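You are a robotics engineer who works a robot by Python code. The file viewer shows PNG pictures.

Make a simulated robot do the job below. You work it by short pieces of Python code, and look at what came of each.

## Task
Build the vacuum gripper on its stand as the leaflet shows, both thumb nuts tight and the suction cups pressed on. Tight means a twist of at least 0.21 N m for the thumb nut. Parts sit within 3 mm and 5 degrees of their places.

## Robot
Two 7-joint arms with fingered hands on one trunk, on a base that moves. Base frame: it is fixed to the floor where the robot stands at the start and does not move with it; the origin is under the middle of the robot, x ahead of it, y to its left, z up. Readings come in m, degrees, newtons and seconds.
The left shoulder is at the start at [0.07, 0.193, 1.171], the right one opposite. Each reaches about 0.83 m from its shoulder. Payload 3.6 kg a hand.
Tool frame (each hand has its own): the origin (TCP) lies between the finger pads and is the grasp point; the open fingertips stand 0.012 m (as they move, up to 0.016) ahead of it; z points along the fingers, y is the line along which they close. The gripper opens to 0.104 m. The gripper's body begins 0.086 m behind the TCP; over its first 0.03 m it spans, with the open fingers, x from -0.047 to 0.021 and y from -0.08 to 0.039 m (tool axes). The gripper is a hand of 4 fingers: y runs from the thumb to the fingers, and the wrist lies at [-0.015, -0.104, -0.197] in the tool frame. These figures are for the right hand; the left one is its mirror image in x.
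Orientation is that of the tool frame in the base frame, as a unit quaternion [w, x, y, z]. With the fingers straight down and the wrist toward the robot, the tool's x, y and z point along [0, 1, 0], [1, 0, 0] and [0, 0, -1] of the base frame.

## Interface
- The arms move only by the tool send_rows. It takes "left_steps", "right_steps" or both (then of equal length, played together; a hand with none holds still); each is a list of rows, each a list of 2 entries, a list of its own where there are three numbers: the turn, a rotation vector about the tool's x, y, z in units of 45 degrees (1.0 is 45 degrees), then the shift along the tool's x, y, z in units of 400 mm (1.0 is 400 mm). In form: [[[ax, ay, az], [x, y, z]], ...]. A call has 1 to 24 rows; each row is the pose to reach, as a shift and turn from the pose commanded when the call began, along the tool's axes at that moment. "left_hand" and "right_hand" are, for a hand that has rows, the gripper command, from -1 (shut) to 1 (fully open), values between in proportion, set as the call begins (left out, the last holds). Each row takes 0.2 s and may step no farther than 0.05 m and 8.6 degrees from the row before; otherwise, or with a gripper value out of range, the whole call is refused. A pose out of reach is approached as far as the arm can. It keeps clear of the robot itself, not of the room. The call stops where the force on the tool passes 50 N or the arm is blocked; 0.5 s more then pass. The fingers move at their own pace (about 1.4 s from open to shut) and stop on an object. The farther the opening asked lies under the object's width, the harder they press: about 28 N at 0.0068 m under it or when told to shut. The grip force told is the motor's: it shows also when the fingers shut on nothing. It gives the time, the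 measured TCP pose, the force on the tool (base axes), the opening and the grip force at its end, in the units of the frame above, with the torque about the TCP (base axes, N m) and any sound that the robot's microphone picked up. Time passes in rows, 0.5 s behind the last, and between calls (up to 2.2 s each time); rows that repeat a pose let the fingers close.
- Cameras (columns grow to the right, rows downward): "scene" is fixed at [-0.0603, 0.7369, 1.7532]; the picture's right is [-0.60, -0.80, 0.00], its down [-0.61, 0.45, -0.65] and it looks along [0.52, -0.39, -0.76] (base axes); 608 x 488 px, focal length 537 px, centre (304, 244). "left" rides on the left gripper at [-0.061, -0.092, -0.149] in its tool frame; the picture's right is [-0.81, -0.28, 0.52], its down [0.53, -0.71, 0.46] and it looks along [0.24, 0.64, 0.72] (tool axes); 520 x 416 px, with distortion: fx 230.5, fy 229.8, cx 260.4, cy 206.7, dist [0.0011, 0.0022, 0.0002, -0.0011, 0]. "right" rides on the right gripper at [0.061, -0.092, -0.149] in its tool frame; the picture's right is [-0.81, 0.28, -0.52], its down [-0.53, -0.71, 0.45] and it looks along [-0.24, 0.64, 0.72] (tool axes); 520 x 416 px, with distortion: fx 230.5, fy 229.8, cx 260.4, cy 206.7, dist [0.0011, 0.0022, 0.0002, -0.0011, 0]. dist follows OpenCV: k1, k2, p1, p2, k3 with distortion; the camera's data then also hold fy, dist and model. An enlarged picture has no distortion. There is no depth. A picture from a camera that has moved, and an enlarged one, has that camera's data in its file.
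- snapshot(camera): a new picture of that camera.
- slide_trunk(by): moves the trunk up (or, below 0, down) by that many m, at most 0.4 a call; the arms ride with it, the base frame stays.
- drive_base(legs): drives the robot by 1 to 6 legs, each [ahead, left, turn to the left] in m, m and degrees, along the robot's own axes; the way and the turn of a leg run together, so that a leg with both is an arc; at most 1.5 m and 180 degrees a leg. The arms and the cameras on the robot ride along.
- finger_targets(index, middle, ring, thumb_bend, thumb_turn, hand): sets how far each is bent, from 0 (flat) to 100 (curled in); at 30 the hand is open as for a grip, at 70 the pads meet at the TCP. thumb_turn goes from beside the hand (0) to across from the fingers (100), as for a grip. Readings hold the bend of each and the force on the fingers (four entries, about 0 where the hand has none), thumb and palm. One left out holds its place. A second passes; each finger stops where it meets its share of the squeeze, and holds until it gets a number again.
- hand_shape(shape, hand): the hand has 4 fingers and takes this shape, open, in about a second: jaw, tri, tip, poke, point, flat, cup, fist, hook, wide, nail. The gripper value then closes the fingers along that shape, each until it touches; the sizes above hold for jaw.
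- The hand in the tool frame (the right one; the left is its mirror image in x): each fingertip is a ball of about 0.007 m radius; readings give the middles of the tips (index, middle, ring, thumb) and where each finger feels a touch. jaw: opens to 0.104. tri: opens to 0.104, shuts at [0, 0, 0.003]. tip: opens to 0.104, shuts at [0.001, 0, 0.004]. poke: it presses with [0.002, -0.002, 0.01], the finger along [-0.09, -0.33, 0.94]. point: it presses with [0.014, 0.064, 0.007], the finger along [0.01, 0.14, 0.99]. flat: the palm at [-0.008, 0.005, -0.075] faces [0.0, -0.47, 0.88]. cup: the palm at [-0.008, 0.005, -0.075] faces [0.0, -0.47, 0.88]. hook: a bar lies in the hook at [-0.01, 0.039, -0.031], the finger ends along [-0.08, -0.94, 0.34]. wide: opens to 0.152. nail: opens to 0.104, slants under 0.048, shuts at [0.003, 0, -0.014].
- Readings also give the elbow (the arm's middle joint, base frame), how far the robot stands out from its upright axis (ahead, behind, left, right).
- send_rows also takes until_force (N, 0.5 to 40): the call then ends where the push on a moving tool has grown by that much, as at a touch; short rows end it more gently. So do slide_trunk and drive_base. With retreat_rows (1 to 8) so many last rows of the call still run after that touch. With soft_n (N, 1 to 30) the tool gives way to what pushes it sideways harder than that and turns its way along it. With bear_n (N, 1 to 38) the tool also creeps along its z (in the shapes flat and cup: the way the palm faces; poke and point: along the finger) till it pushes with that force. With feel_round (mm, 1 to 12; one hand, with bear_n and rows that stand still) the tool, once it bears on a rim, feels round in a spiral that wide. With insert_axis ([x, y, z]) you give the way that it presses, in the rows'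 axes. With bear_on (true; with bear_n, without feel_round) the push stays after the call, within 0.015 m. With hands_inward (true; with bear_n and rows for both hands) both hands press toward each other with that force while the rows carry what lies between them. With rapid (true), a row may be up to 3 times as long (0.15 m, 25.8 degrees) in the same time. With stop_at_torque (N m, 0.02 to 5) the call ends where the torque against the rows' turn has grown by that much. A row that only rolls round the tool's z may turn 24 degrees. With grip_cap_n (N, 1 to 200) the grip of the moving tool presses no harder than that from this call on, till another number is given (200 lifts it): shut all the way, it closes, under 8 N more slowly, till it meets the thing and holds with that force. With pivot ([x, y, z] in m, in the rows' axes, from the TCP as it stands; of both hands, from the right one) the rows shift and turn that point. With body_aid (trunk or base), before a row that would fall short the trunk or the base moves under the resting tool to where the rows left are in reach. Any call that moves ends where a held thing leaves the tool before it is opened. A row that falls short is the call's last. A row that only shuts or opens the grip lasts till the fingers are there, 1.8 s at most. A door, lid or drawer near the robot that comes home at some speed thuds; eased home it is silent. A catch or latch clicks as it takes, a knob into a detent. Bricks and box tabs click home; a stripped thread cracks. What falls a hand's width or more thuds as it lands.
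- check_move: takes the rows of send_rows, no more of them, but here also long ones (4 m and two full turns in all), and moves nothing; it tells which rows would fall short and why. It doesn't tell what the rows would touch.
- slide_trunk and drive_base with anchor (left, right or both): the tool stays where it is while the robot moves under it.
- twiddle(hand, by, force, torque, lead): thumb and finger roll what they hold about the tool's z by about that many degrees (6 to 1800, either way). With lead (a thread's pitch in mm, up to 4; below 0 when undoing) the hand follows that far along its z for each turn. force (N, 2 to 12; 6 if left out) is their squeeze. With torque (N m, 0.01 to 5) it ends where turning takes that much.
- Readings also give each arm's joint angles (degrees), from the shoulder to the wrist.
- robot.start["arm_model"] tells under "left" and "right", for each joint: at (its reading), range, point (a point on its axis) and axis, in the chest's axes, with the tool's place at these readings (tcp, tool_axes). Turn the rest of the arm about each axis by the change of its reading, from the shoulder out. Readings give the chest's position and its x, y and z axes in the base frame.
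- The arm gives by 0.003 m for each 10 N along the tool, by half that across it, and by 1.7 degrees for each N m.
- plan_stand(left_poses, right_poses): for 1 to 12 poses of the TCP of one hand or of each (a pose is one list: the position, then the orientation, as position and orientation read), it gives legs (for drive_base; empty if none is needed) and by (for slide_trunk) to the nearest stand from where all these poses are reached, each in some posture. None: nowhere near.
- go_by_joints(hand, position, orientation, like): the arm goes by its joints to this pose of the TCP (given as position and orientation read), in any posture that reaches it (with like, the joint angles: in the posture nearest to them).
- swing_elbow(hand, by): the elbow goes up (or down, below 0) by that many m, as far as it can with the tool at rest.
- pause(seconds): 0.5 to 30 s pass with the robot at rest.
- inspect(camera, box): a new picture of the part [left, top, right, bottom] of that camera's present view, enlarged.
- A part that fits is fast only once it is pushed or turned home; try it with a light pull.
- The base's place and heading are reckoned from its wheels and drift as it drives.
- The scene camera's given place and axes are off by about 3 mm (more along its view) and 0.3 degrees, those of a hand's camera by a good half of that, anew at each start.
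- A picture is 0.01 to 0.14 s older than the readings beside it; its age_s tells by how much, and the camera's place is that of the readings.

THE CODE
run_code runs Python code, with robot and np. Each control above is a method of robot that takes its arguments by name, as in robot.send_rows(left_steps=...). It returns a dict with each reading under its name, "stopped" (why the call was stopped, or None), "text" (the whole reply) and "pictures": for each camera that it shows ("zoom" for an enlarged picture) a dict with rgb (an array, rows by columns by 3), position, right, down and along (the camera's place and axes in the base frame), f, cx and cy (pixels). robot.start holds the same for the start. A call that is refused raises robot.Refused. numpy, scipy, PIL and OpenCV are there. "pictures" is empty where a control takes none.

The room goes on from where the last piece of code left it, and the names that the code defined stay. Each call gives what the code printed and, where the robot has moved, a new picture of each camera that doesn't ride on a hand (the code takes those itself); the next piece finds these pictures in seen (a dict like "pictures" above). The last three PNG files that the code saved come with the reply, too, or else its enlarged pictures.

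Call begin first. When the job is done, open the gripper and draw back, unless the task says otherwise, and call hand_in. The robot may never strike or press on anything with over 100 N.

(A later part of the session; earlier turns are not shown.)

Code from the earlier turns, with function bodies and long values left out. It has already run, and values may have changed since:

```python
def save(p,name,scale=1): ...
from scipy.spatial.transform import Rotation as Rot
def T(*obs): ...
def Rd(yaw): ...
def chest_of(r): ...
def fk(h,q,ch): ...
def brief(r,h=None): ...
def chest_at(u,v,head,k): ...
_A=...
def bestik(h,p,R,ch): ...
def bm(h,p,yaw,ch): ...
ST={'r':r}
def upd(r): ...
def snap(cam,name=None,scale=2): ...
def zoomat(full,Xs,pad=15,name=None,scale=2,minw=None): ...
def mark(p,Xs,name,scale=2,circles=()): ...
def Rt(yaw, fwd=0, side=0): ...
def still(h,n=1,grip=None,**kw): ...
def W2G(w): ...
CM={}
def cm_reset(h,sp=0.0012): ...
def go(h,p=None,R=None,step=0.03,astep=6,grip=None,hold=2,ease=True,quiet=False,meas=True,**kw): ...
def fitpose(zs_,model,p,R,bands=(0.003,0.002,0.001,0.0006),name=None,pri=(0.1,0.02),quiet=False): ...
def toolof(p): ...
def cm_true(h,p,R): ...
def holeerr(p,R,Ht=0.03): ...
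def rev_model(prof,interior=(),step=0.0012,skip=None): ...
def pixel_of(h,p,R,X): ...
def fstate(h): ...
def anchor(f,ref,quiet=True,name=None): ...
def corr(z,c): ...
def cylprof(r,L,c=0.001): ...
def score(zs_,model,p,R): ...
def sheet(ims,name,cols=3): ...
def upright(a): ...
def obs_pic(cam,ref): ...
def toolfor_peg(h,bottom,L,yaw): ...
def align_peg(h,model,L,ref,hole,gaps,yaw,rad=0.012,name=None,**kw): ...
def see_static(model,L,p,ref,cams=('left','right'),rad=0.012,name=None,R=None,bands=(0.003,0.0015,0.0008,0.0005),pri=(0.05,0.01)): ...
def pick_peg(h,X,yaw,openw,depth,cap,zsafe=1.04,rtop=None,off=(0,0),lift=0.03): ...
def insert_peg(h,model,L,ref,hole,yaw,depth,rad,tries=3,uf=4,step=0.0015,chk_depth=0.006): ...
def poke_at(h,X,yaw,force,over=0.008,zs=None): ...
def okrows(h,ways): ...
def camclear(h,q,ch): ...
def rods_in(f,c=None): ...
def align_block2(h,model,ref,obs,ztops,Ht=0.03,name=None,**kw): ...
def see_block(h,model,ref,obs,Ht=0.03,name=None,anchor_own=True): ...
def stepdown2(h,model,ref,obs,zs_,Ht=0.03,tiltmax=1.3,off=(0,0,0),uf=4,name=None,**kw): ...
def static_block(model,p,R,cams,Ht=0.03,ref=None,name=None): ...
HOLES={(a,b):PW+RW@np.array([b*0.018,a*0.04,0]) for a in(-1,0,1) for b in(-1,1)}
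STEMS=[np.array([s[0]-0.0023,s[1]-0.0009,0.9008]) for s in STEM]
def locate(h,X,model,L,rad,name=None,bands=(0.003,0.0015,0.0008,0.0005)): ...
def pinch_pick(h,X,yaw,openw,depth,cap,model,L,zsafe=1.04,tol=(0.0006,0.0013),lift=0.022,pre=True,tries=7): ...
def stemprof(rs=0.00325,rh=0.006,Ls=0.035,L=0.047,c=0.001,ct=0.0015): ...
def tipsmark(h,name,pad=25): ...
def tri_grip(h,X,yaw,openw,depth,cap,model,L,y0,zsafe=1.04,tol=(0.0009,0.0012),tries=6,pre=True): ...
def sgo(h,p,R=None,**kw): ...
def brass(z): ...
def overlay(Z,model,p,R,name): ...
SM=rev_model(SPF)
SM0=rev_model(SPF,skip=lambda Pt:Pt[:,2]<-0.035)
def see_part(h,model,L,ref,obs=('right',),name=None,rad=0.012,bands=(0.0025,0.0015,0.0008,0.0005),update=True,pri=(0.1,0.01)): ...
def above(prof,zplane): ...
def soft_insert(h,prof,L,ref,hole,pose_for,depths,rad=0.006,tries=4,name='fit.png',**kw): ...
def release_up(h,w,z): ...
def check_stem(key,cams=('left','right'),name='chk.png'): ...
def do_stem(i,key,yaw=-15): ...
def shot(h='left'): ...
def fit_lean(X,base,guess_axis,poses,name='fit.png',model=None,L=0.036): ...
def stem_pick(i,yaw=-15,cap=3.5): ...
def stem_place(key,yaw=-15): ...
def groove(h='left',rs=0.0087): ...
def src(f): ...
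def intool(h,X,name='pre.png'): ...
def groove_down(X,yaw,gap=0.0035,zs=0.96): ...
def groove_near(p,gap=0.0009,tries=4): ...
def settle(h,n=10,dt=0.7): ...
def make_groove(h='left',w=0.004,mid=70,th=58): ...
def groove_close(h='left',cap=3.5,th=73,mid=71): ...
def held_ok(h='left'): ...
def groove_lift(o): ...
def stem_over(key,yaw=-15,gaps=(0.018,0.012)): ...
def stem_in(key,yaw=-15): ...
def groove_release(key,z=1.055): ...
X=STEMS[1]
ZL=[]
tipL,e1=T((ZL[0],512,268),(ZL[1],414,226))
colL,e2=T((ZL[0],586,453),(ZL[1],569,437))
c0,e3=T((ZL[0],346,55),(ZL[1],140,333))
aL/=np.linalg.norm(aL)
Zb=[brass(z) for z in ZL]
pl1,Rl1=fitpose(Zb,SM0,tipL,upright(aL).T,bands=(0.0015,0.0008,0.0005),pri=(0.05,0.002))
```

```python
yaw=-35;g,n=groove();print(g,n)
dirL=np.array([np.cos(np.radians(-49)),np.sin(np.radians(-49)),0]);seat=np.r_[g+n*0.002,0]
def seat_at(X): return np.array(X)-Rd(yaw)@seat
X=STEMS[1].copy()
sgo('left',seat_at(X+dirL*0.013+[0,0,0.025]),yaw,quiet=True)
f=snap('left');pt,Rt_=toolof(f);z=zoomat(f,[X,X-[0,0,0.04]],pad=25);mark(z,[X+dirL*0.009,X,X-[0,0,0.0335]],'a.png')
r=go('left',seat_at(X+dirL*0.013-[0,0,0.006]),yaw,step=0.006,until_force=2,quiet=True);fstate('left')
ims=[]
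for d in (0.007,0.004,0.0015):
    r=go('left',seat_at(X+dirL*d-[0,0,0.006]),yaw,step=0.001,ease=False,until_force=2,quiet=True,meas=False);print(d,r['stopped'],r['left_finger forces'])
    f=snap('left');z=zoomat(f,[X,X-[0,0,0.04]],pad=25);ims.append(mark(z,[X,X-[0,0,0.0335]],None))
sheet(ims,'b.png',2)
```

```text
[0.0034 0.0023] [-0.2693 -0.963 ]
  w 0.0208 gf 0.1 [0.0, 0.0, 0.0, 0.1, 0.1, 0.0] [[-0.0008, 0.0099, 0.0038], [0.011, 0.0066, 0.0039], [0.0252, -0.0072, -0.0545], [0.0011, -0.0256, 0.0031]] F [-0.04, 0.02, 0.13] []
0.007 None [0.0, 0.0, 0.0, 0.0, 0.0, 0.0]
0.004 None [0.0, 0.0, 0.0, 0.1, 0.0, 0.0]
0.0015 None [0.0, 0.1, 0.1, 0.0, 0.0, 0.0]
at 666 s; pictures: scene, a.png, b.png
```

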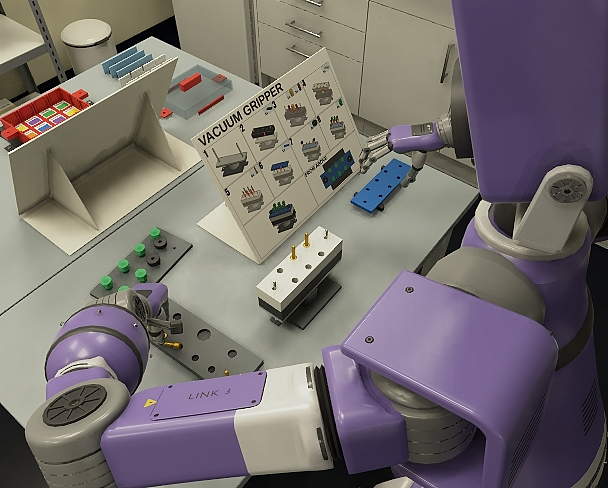

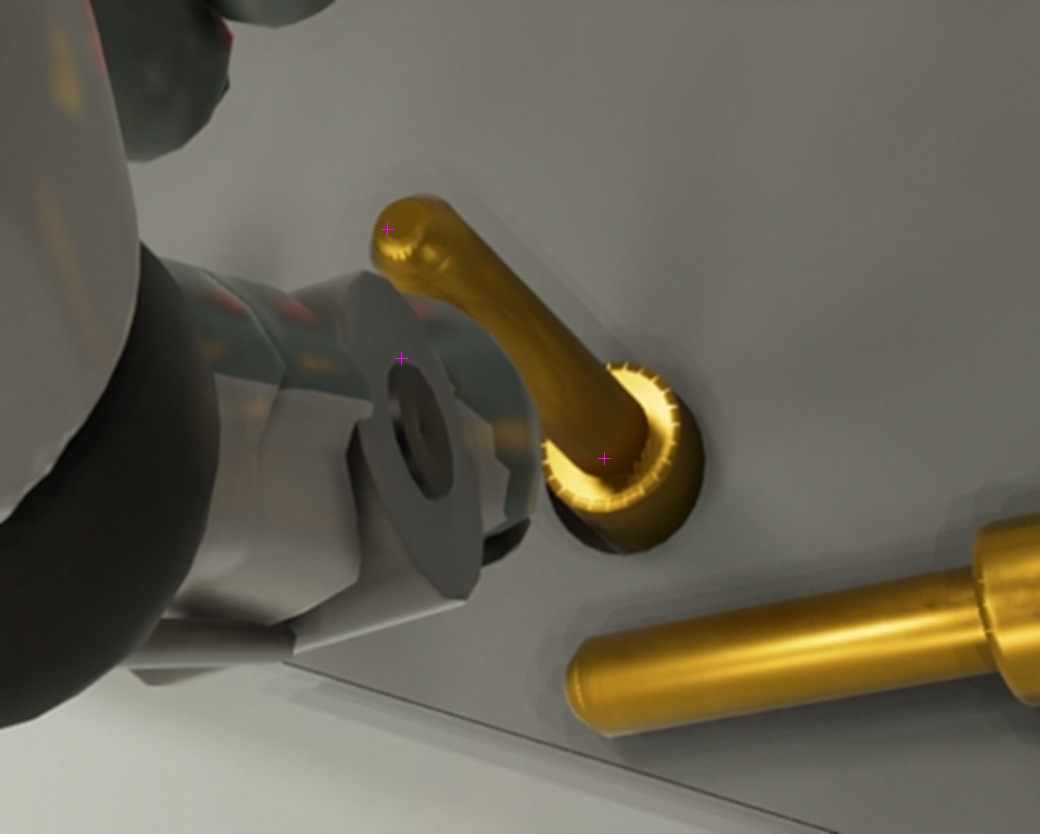

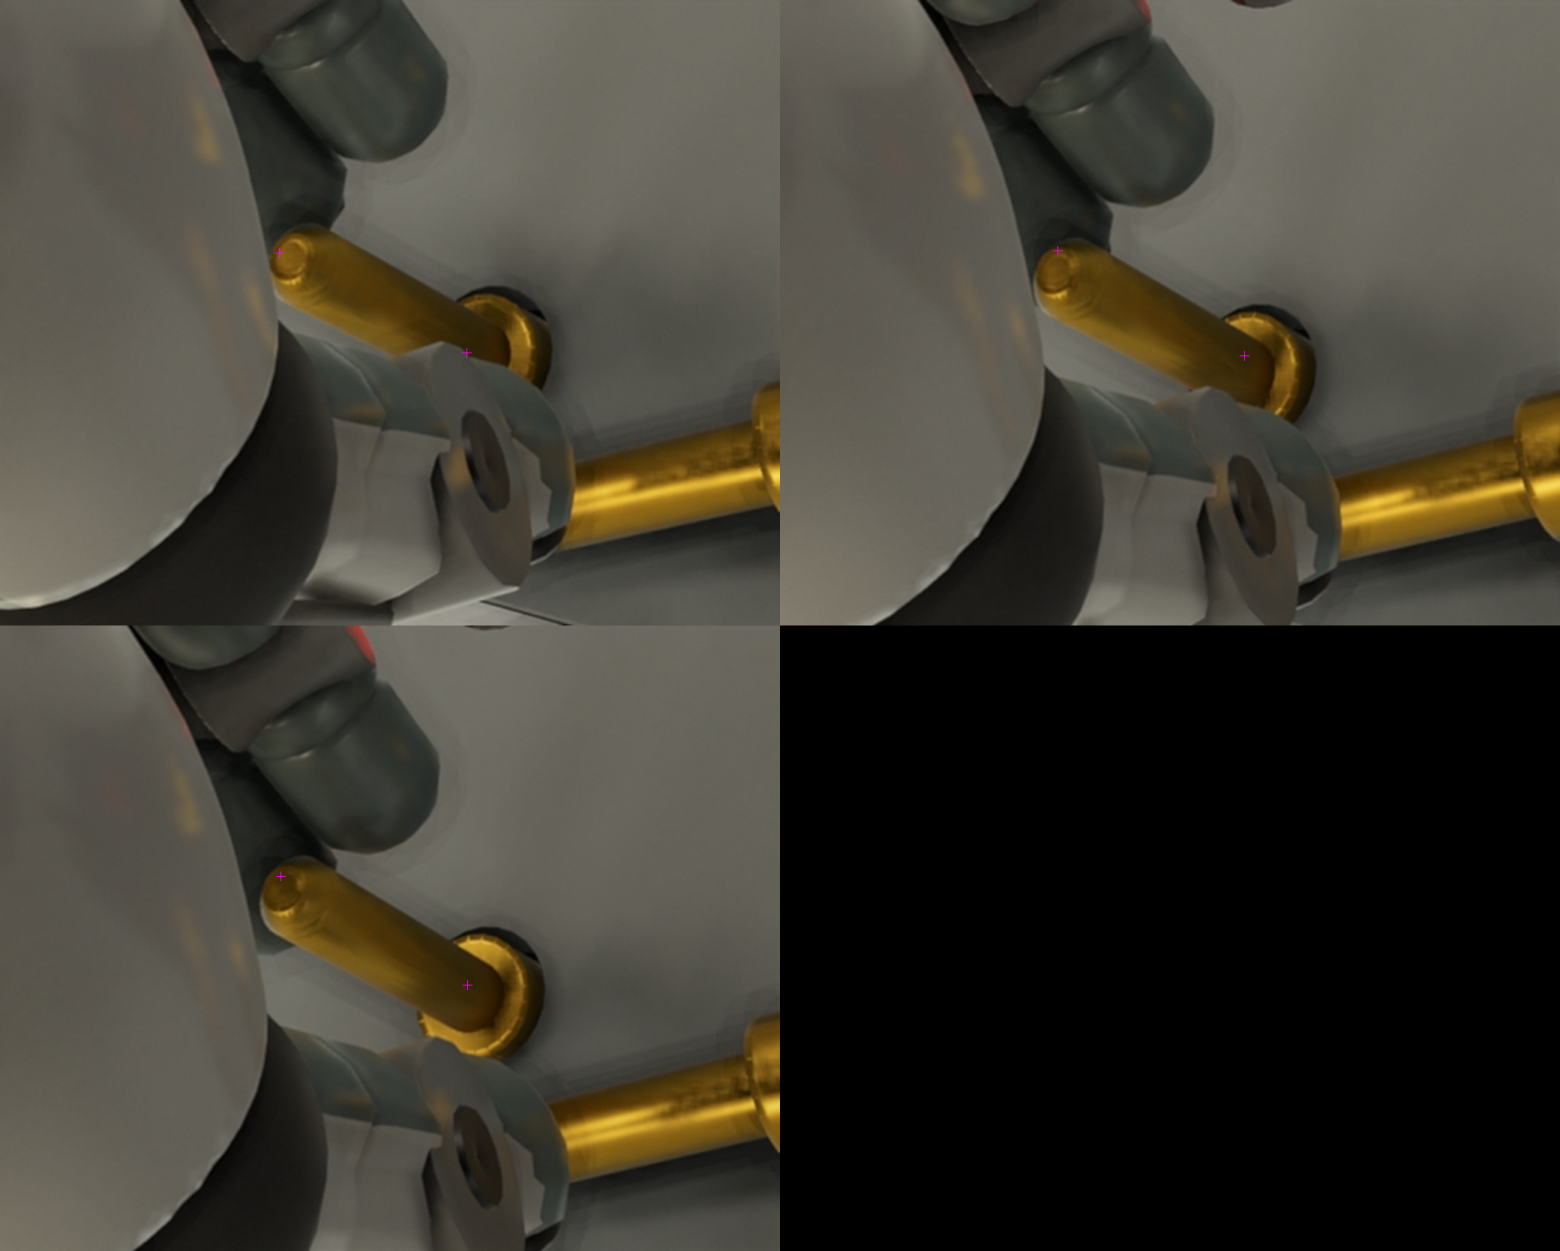

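```python
o,p1_=groove_near(STEMS[1],gap=0.0024);print(o)
groove_close();tipsmark('left','a.png')
ff=ST['r']['left_finger forces']
if min(ff[0],ff[1],ff[4])>0.4 and groove_lift(o): stem_over((1,1))
```

```text
near: in tool-groove [-1.2 -3.5 -6.1] 0.55 [0.0, 0.1, 0.0, 0.1, 0.0, 0.0]
  near: in tool-groove [-1.1 -2.  -4.4] 0.46 [0.1, 0.0, 0.0, 0.0, 0.0, 0.1]
[ 0.0023  0.0003 -0.0044]
  w 0.0039 gf 2.1 [1.6, 1.3, 0.0, 0.0, 1.2, 0.0] [[-0.0009, 0.009, 0.0057], [0.0113, 0.0054, 0.0028], [0.0252, -0.0072, -0.0545], [-0.0006, -0.009, 0.0028]] F [-0.12, -0.39, 0.59] []
  touch [[0.0023, 0.0085, 0.0017], [0.0047, 0.0058, 0.0006], None, [0.0008, -0.0021, 0.0034]] [66.0, 71.0, 95.0, 68.0, 100.0]
  w 0.004 gf 2.2 [1.5, 1.3, 0.1, 0.0, 1.2, 0.1] [[-0.0009, 0.009, 0.0057], [0.0113, 0.0054, 0.0028], [0.0252, -0.0072, -0.0545], [-0.0006, -0.009, 0.0028]] F [0.2, 0.07, -0.12] []
  w 0.004 gf 1.6 [1.5, 1.3, 0.0, 0.0, 1.2, 0.0] [[-0.0009, 0.009, 0.0057], [0.0113, 0.0054, 0.0028], [0.0252, -0.0072, -0.0545], [-0.0006, -0.009, 0.0028]] F [0.11, 0.15, -0.1] []
  gap 18: bottom-hole [-1.   1.4 16.3] tilt [ 0.8 -4.6] score [0.13, 0.6] inhand [ 0.9  1.8 -3.2]
  gap 12: bottom-hole [-0.3  0.2 12.8] tilt [-0.1 -0.4] score [0.14, 0.51] inhand [ 0.8  1.8 -3.2]
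at 682 s; pictures: scene, pre.png, a.png
```

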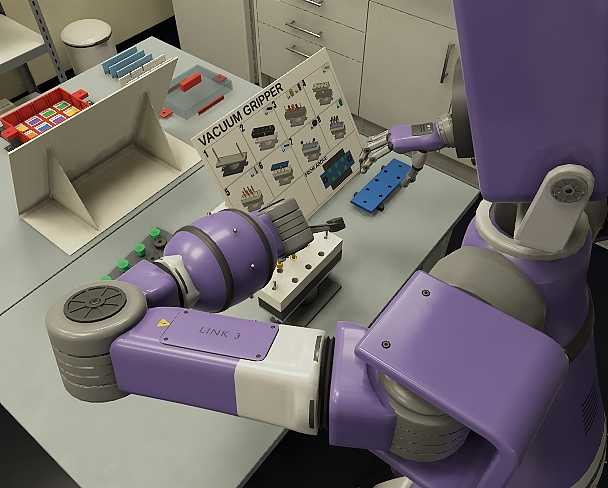

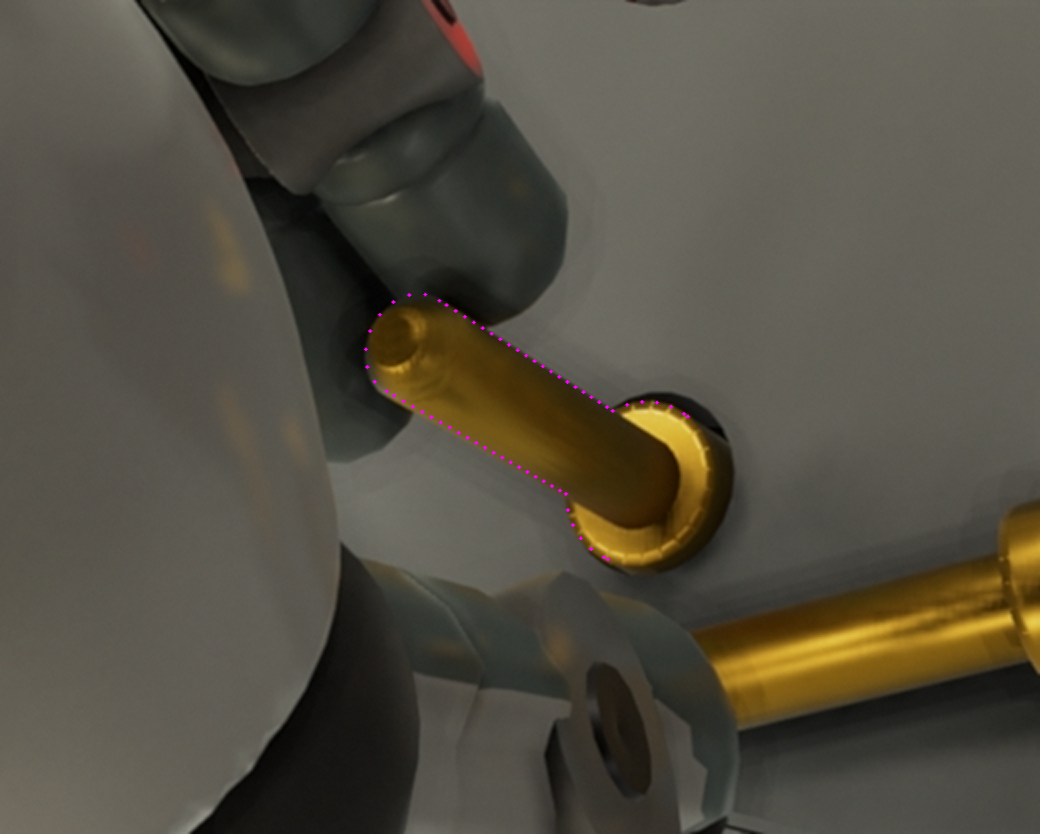

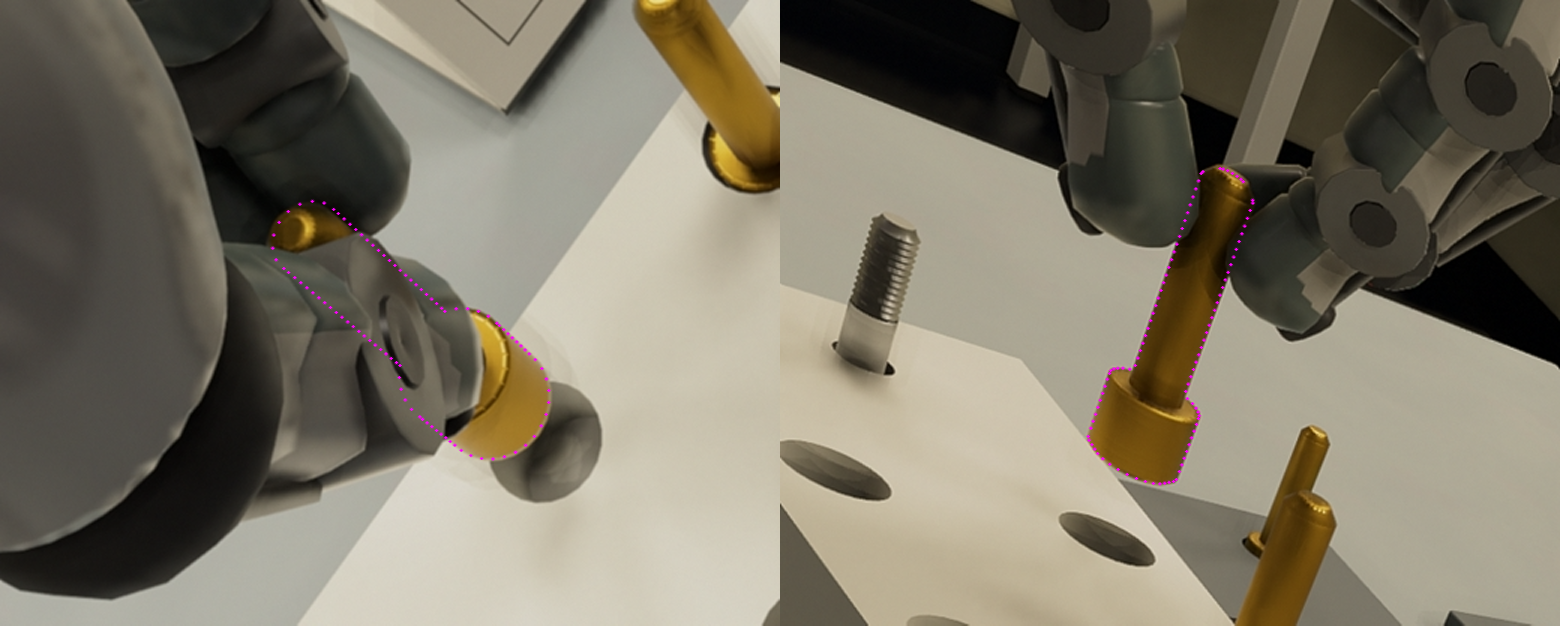

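```python
if stem_in((1,1)): groove_release((1,1))
```

```text
gap 8: bottom-hole [ 0.  -0.4  8.1] tilt [-0.1  0.1] score [0.19, 0.6] inhand [ 0.9  1.9 -3. ]
  gap 4: bottom-hole [-0.6 -0.7  4.4] tilt [0.  0.2] score [0.17, 0.59] inhand [ 0.9  1.9 -3.1]
  gap 6: bottom-hole [-0.4 -0.6  5.7] tilt [-0.   0.2] score [0.15, 0.58] inhand [ 0.8  1.9 -3. ]
  gap 3: bottom-hole [-0.5 -0.6  3.6] tilt [-0.1  0.1] score [0.17, 0.57] inhand [ 0.8  1.8 -2.9]
  depth 2.0: bottom [ 0.5 -0.1 -1.8] tilt [0.  0.2] slip [ 0.1  0.  -0.1] [0.16, 0.61]
  depth 5.0: bottom [ 0.   0.1 -4.5] tilt [0.  0.1] slip [0. 0. 0.] [0.14, 0.65]
  depth 8.0: bottom [-0.2 -0.4 -8.5] tilt [0.2 0.8] slip [ 0.   0.  -0.1] [0.11, 0.68]
  w 0.004 gf 2.2 [1.5, 1.3, 0.0, 0.1, 1.1, 0.1] [[-0.0009, 0.009, 0.0057], [0.0113, 0.0054, 0.0028], [0.0252, -0.0072, -0.0545], [-0.0006, -0.009, 0.0028]] F [-0.04, -0.32, -0.32] []
  w 0.0145 gf 0.1 [0.1, 0.0, 0.0, 0.0, 0.0, 0.0] [[-0.0009, 0.009, 0.0057], [0.0119, 0.0058, 0.0025], [0.0252, -0.0072, -0.0545], [0.0006, -0.0203, 0.0035]] F [0.17, 0.19, 0.44] []
 stem (1, 1) top-hole [-0.2  0.3 33.3] tilt [0.1 0.2] [0.68, 0.87]
at 699 s; pictures: scene, a.png, fit.png, chk.png
```

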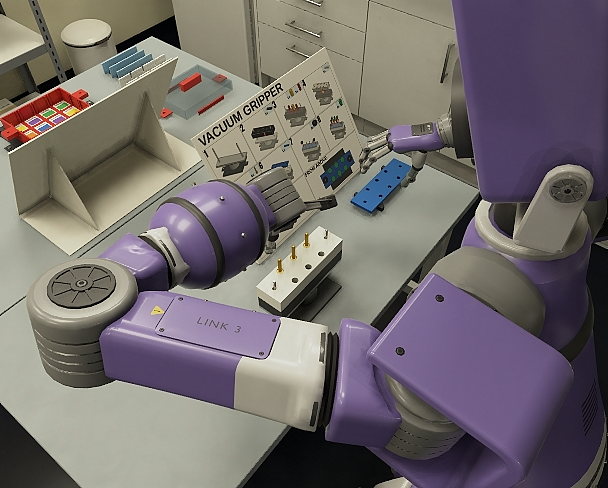

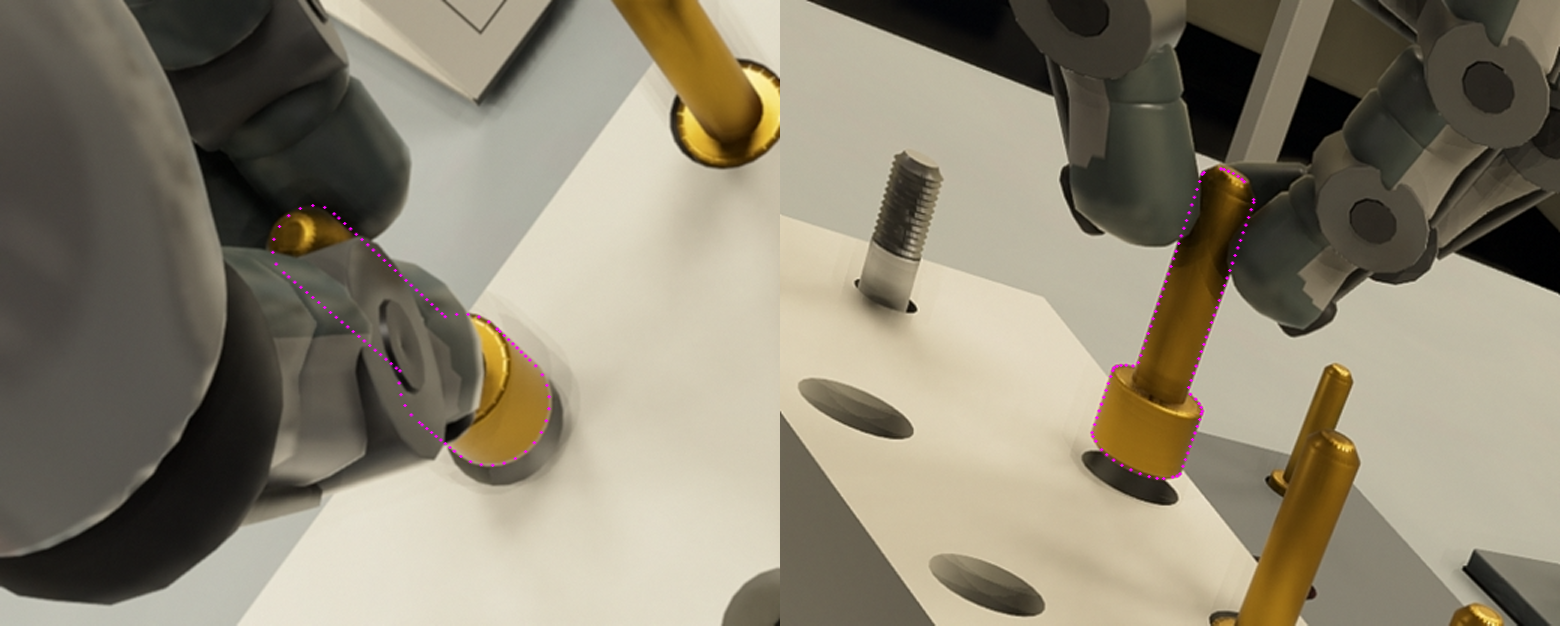

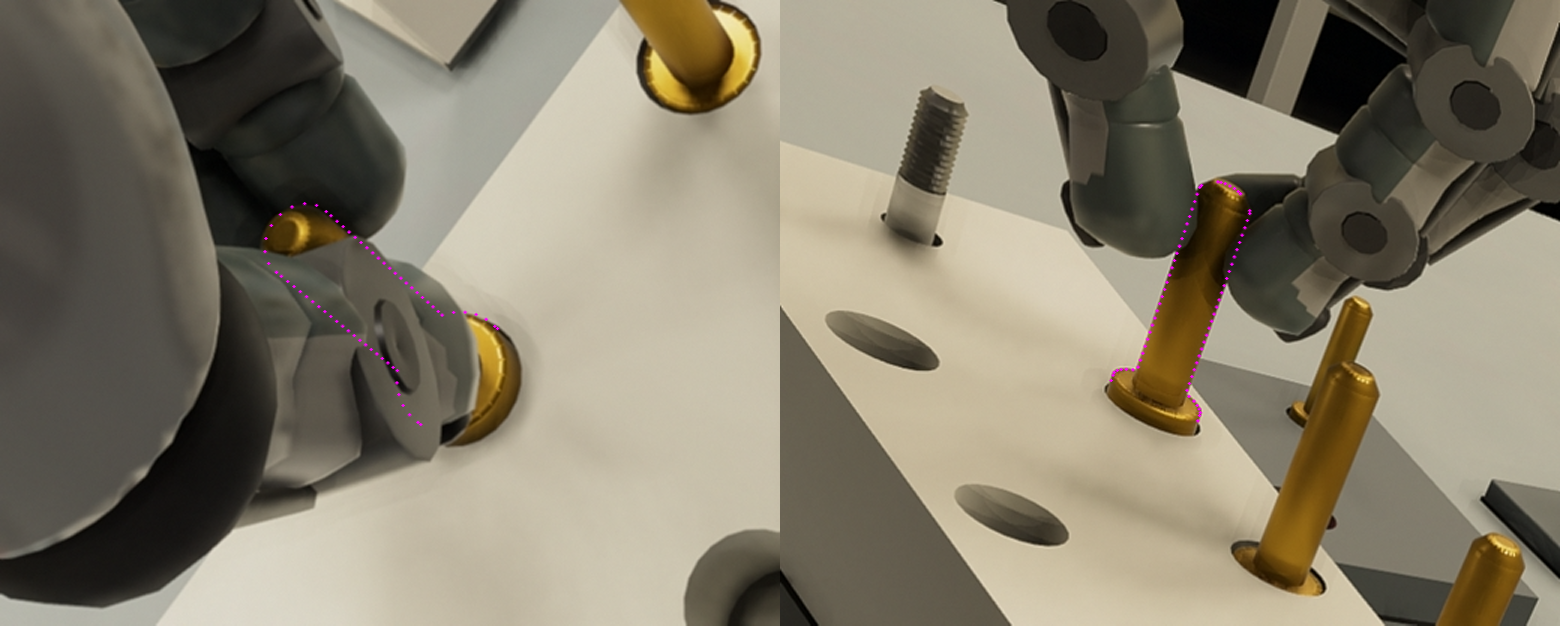

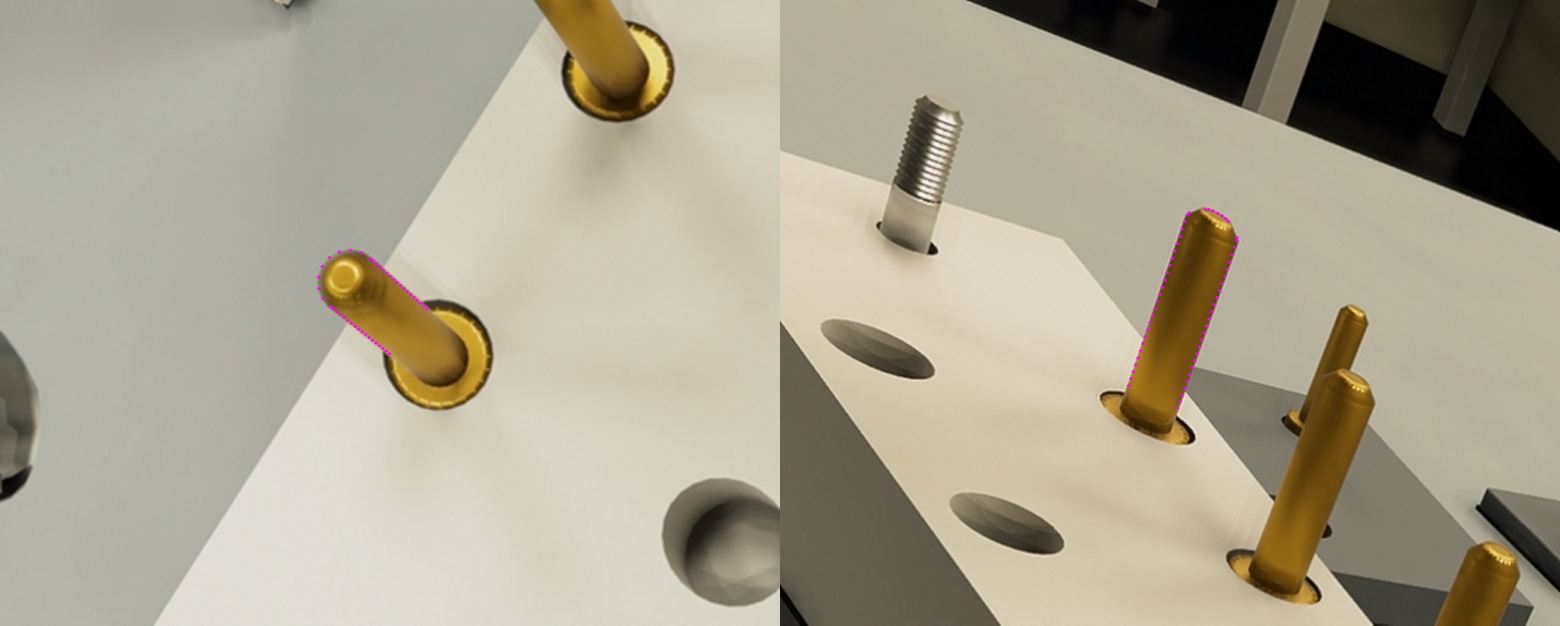

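```python
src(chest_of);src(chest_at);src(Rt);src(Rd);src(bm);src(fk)
ch=chest_of(ST['r']);print(ch[0],_A['left'][5].T)
def Rside(psi,tilt=90):
    # x_tool up when tilt=90 ; z toward azimuth psi
    R0=Rd(psi-90);return R0@Rot.from_rotvec([0,np.radians(tilt),0]).as_matrix()
print(Rside(0).round(2))
Y=HOLES[(0,-1)]
for tl in (90,70):
  for psi in (15,0,-15,-30,-45,-60):
    b=bestik('left',Y+[0,0,0.035],Rside(psi,tl),ch)
    print(tl,psi,None if b is None else (b[0].round(0),b[2].min().round(0),camclear('left',b[0],ch)))
Xl=np.array([0.497,0.629,0.872])
for al in (0,15,30,-15):
    R=Rd(-52)@Rot.from_rotvec([0,np.radians(-al),0]).as_matrix();b=bestik('left',Xl,R,ch);print('pick',al,R[:,2].round(2),None if b is None else (b[0].round(0),b[2].min().round(0),camclear('left',b[0],ch)))
print(camclear('left',ST['r']['left_joint angles'],ch),ST['r']['left_joint angles'])
```

```text
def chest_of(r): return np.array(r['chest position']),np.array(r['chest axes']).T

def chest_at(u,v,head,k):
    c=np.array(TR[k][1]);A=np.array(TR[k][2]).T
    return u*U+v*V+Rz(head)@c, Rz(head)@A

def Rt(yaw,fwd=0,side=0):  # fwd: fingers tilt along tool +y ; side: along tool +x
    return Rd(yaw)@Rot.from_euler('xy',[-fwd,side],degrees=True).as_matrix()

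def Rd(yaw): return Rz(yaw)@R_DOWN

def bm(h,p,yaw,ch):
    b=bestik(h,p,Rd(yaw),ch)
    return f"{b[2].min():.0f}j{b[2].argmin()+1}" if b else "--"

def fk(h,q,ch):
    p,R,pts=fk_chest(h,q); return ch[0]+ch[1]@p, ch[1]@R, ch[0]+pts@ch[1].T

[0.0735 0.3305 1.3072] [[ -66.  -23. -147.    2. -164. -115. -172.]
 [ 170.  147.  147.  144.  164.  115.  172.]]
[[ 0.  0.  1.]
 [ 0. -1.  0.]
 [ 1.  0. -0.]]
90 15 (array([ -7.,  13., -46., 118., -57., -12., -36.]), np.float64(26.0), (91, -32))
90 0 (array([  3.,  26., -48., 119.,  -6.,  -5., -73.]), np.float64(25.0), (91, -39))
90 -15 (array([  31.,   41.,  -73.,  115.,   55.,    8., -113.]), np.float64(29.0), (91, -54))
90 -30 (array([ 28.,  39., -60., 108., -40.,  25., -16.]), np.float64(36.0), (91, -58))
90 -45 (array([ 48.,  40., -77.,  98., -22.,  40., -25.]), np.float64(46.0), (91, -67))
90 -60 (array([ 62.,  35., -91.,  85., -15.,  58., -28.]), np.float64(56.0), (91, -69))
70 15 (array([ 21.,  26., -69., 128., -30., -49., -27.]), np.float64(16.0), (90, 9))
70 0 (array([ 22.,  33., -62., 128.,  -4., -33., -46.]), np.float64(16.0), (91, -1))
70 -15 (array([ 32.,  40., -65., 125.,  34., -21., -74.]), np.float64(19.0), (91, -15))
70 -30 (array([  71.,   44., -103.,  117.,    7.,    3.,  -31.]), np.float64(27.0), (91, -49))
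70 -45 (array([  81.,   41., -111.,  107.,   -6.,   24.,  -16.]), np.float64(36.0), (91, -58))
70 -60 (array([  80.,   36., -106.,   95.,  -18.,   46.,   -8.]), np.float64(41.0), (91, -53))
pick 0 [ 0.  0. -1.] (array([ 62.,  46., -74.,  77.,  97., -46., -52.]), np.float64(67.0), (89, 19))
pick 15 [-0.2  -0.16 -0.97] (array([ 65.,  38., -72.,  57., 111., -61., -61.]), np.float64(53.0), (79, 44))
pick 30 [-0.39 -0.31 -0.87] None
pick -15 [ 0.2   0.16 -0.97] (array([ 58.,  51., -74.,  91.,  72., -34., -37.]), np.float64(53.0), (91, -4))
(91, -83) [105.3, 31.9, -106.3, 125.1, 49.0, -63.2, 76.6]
at 699 s; pictures: none, as the robot has not moved
```

```python
h='left'
sgo(h,(0.49,0.58,1.03),-25,quiet=True)
upd(robot.hand_shape(shape='nail',hand=h))
for w in (0.017,0.0066,0.017):
    still(h,2,W2G(w),grip_cap_n=20);settle(h);fstate(h)
tip0=np.array([0.5115,0.6401,0.8674]);a0=np.array([0.78,0.61,-0.1]);a0/=np.linalg.norm(a0);Zs=[]
for p_,y_ in [((0.535,0.665,0.945),15),((0.51,0.635,0.93),-52)]:
    sgo('left',p_,y_,quiet=True,hold=3);f=snap('left');Zs.append(zoomat(f,[tip0,tip0-a0*0.045],pad=16))
Zb=[brass(z) for z in Zs]
ps,Rs=fitpose(Zb,SM,tip0,upright(a0).T,bands=(0.003,0.0015,0.0008,0.0005),pri=(0.05,np.array([0.003,0.003,0.0003])));overlay(Zb,SM,ps,Rs,'fit.png');print(ps,Rs[:,2],np.degrees(np.arctan2(Rs[1,2],Rs[0,2])),[score([z],SM,ps,Rs) for z in Zb]);brief(ST['r'],'left')
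```

```text
w 0.0166 gf 0.1 [0.0, 0.0, 0.0, 0.0, 0.1, 0.0] [[-0.0036, 0.0154, -0.0133], [0.0093, -0.0031, -0.0469], [0.0252, -0.0072, -0.0545], [-0.0023, -0.0178, -0.015]] F [0.08, 0.21, -0.05] []
  w 0.0066 gf 0.1 [0.0, 0.0, 0.1, 0.0, 0.0, 0.1] [[-0.0034, 0.011, -0.0132], [0.0084, -0.0038, -0.047], [0.0252, -0.0072, -0.0545], [-0.0033, -0.0112, -0.0152]] F [-0.04, 0.06, 0.3] []
  w 0.0165 gf 0.0 [0.0, 0.1, 0.0, 0.0, 0.1, 0.0] [[-0.0034, 0.0151, -0.0143], [0.0084, -0.0038, -0.047], [0.0252, -0.0072, -0.0545], [-0.0023, -0.0159, -0.0152]] F [0.4, -0.14, 0.01] []
fit: 165/201 inliers, rms 0.041 mm
[0.5123 0.6407 0.8653] [ 0.7682  0.6347 -0.0837] 39.56723236937885 [np.float64(0.5859448136930769), np.float64(0.5203342707614378)]
t=715.0 stopped=None
 left: p=[0.5087, 0.636, 0.93] yaw=-52.1 tilt=0.2 F=[-0.4, 0.5, 0.0] M=[-0.01, 0.02, 0.02] w=0.0165 gf=0.1 q=[87.8, 48.7, -104.6, 81.3, 116.8, -37.5, -52.7]
at 715 s; pictures: scene, fit.png
```

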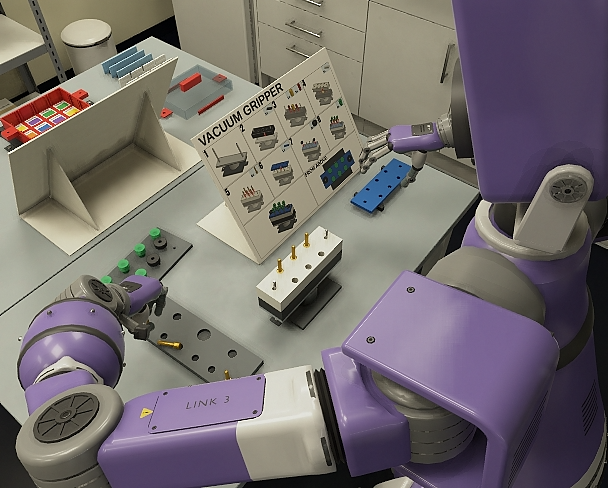

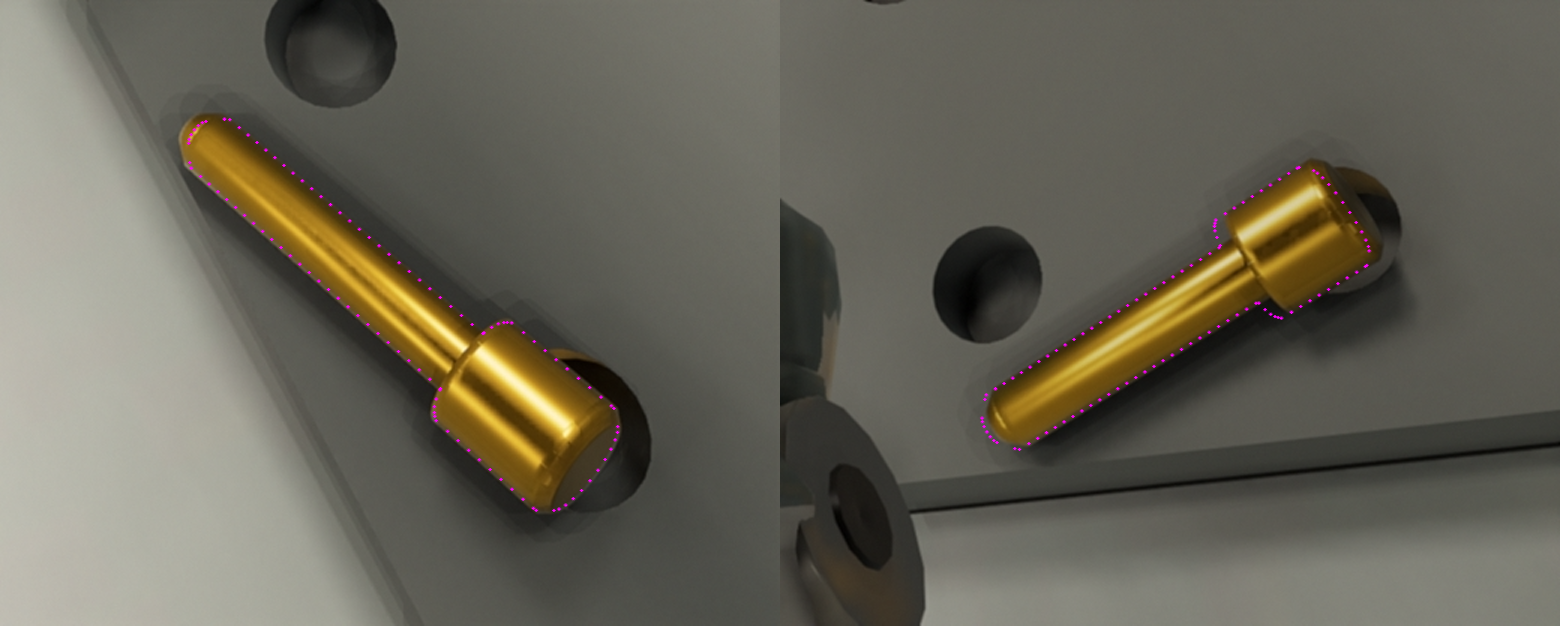

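```python
yawS=np.degrees(np.arctan2(Rs[1,2],Rs[0,2]))-90;print(yawS)
def lying(h,ps,Rs,name='fit.png'):
    f=snap(h);z=brass(zoomat(f,[ps,ps-Rs[:,2]*0.045],pad=16))
    p,R=fitpose([z],SM,ps,Rs,bands=(0.002,0.001,0.0005),pri=(0.003,np.array([0.003,0.003,1e-5])),quiet=True);overlay([z],SM,p,R,name)
    pt,Rt_=toolof(f);return p,R,Rt_.T@(p-R[:,2]*0.0165-pt),score([z],SM,p,R)
ps[2]=0.8662
G=ps-Rs[:,2]*0.0165;midn=np.array([-0.003,-0.0004,0])
still(h,2,W2G(0.016));settle(h);fstate(h)
t=G-Rd(yawS)@midn
sgo(h,(t[0],t[1],0.89),yawS,step=0.015,quiet=True,hold=3)
p,R,o,sc=lying(h,ps,Rs);print(p,(o-midn)*1000,sc)
t=p-R[:,2]*0.0165-Rd(yawS)@midn
r=go(h,(t[0],t[1],0.870),yawS,step=0.005,quiet=True,hold=3,until_force=2)
p,R,o,sc=lying(h,ps,Rs);print(p,(o-midn)*1000,sc);fstate(h);tipsmark(h,'a.png')
```

```text
-50.43276763062115
  w 0.0165 gf 0.0 [0.1, 0.0, 0.0, 0.0, 0.0, 0.0] [[-0.0034, 0.0151, -0.0143], [0.0084, -0.0038, -0.047], [0.0252, -0.0072, -0.0545], [-0.0023, -0.0159, -0.0152]] F [-0.06, 0.21, 0.16] []
[0.5125 0.6404 0.8662] [ 0.4614  0.7285 25.0199] 0.6264984659984486
[0.5117 0.6395 0.8662] [-0.0309 -0.1817  2.296 ] 0.47205805136165846
  w 0.0165 gf 0.0 [0.1, 0.1, 0.1, 0.1, 0.1, 0.0] [[-0.0034, 0.0151, -0.0143], [0.0084, -0.0038, -0.047], [0.0252, -0.0072, -0.0545], [-0.0023, -0.0159, -0.0152]] F [-0.12, -0.27, -0.14] []
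at 720 s; pictures: scene, fit.png, a.png
```

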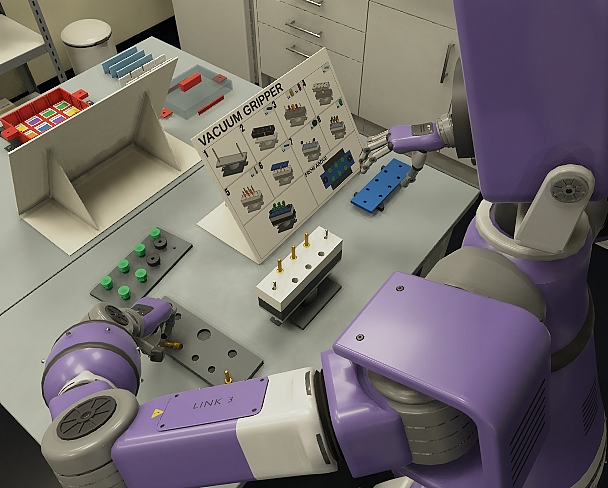

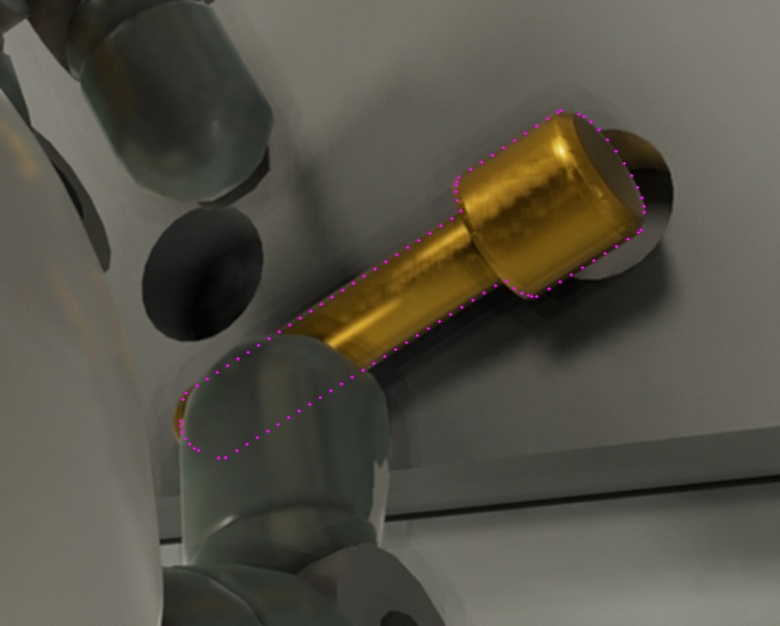

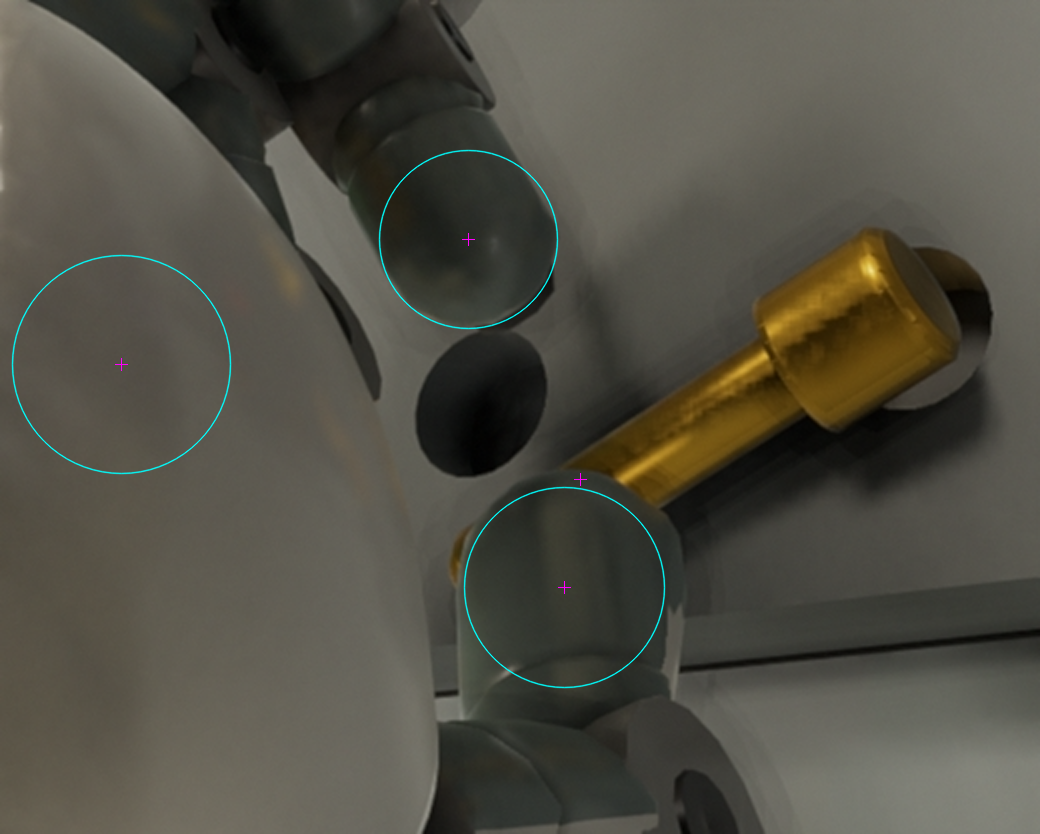

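```python
c=CM[h]['p'];r=go(h,(c[0],c[1],0.8605),None,step=0.003,quiet=True,until_force=2,meas=False);fstate(h)
r=still(h,5,bear_n=3);cm_reset(h);brief(r,h);fstate(h);print(r['left_touch'])
z1=tipsmark(h,'a.png')
if max(r['left_finger forces'])>1.0 and r['left_position'][2]>0.850:
    r=still(h,5,-1,grip_cap_n=5,bear_n=3);cm_reset(h);brief(r,h);fstate(h);print(r['left_touch']);tipsmark(h,'b.png')
```

```text
w 0.0165 gf 0.1 [0.0, 0.0, 0.0, 0.0, 0.0, 0.0] [[-0.0034, 0.0151, -0.0143], [0.0084, -0.0038, -0.047], [0.0252, -0.0072, -0.0545], [-0.0023, -0.0159, -0.0152]] F [0.29, -0.32, 0.25] []
t=722.6 stopped=None
 left: p=[0.5038, 0.6314, 0.8573] yaw=-50.1 tilt=0.0 F=[0.8, 0.5, 3.4] M=[-0.05, 0.01, -0.01] w=0.0166 gf=0.0 q=[77.5, 44.4, -102.9, 73.4, 118.8, -31.6, -59.2]
  w 0.0166 gf 0.0 [2.9, 0.0, 0.1, 0.0, 0.3, 0.0] [[-0.0029, 0.0147, -0.0135], [0.0084, -0.0038, -0.047], [0.0252, -0.0072, -0.0545], [-0.0023, -0.0159, -0.0152]] F [-0.03, 0.1, 0.67] []
[[-0.0062, 0.0173, -0.0069], None, None, [0.0008, -0.01, -0.0067]]
t=724.1 stopped=None
 left: p=[0.5032, 0.6303, 0.857] yaw=-50.1 tilt=0.0 F=[0.9, -1.0, 2.3] M=[-0.02, -0.02, 0.02] w=0.0032 gf=4.7 q=[77.6, 44.3, -102.9, 73.5, 118.7, -31.6, -59.0]
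  w 0.0032 gf 4.7 [5.7, 0.0, 0.1, 0.0, 2.8, 0.0] [[-0.0033, 0.0075, -0.0139], [0.0088, -0.0042, -0.051], [0.025, -0.0067, -0.059], [-0.0029, -0.0093, -0.0149]] F [1.4, -1.23, 3.31] []
[[-0.0041, 0.0053, -0.0105], None, None, [-0.0029, -0.0058, -0.0129]]
at 724 s; pictures: scene, a.png, b.png
```

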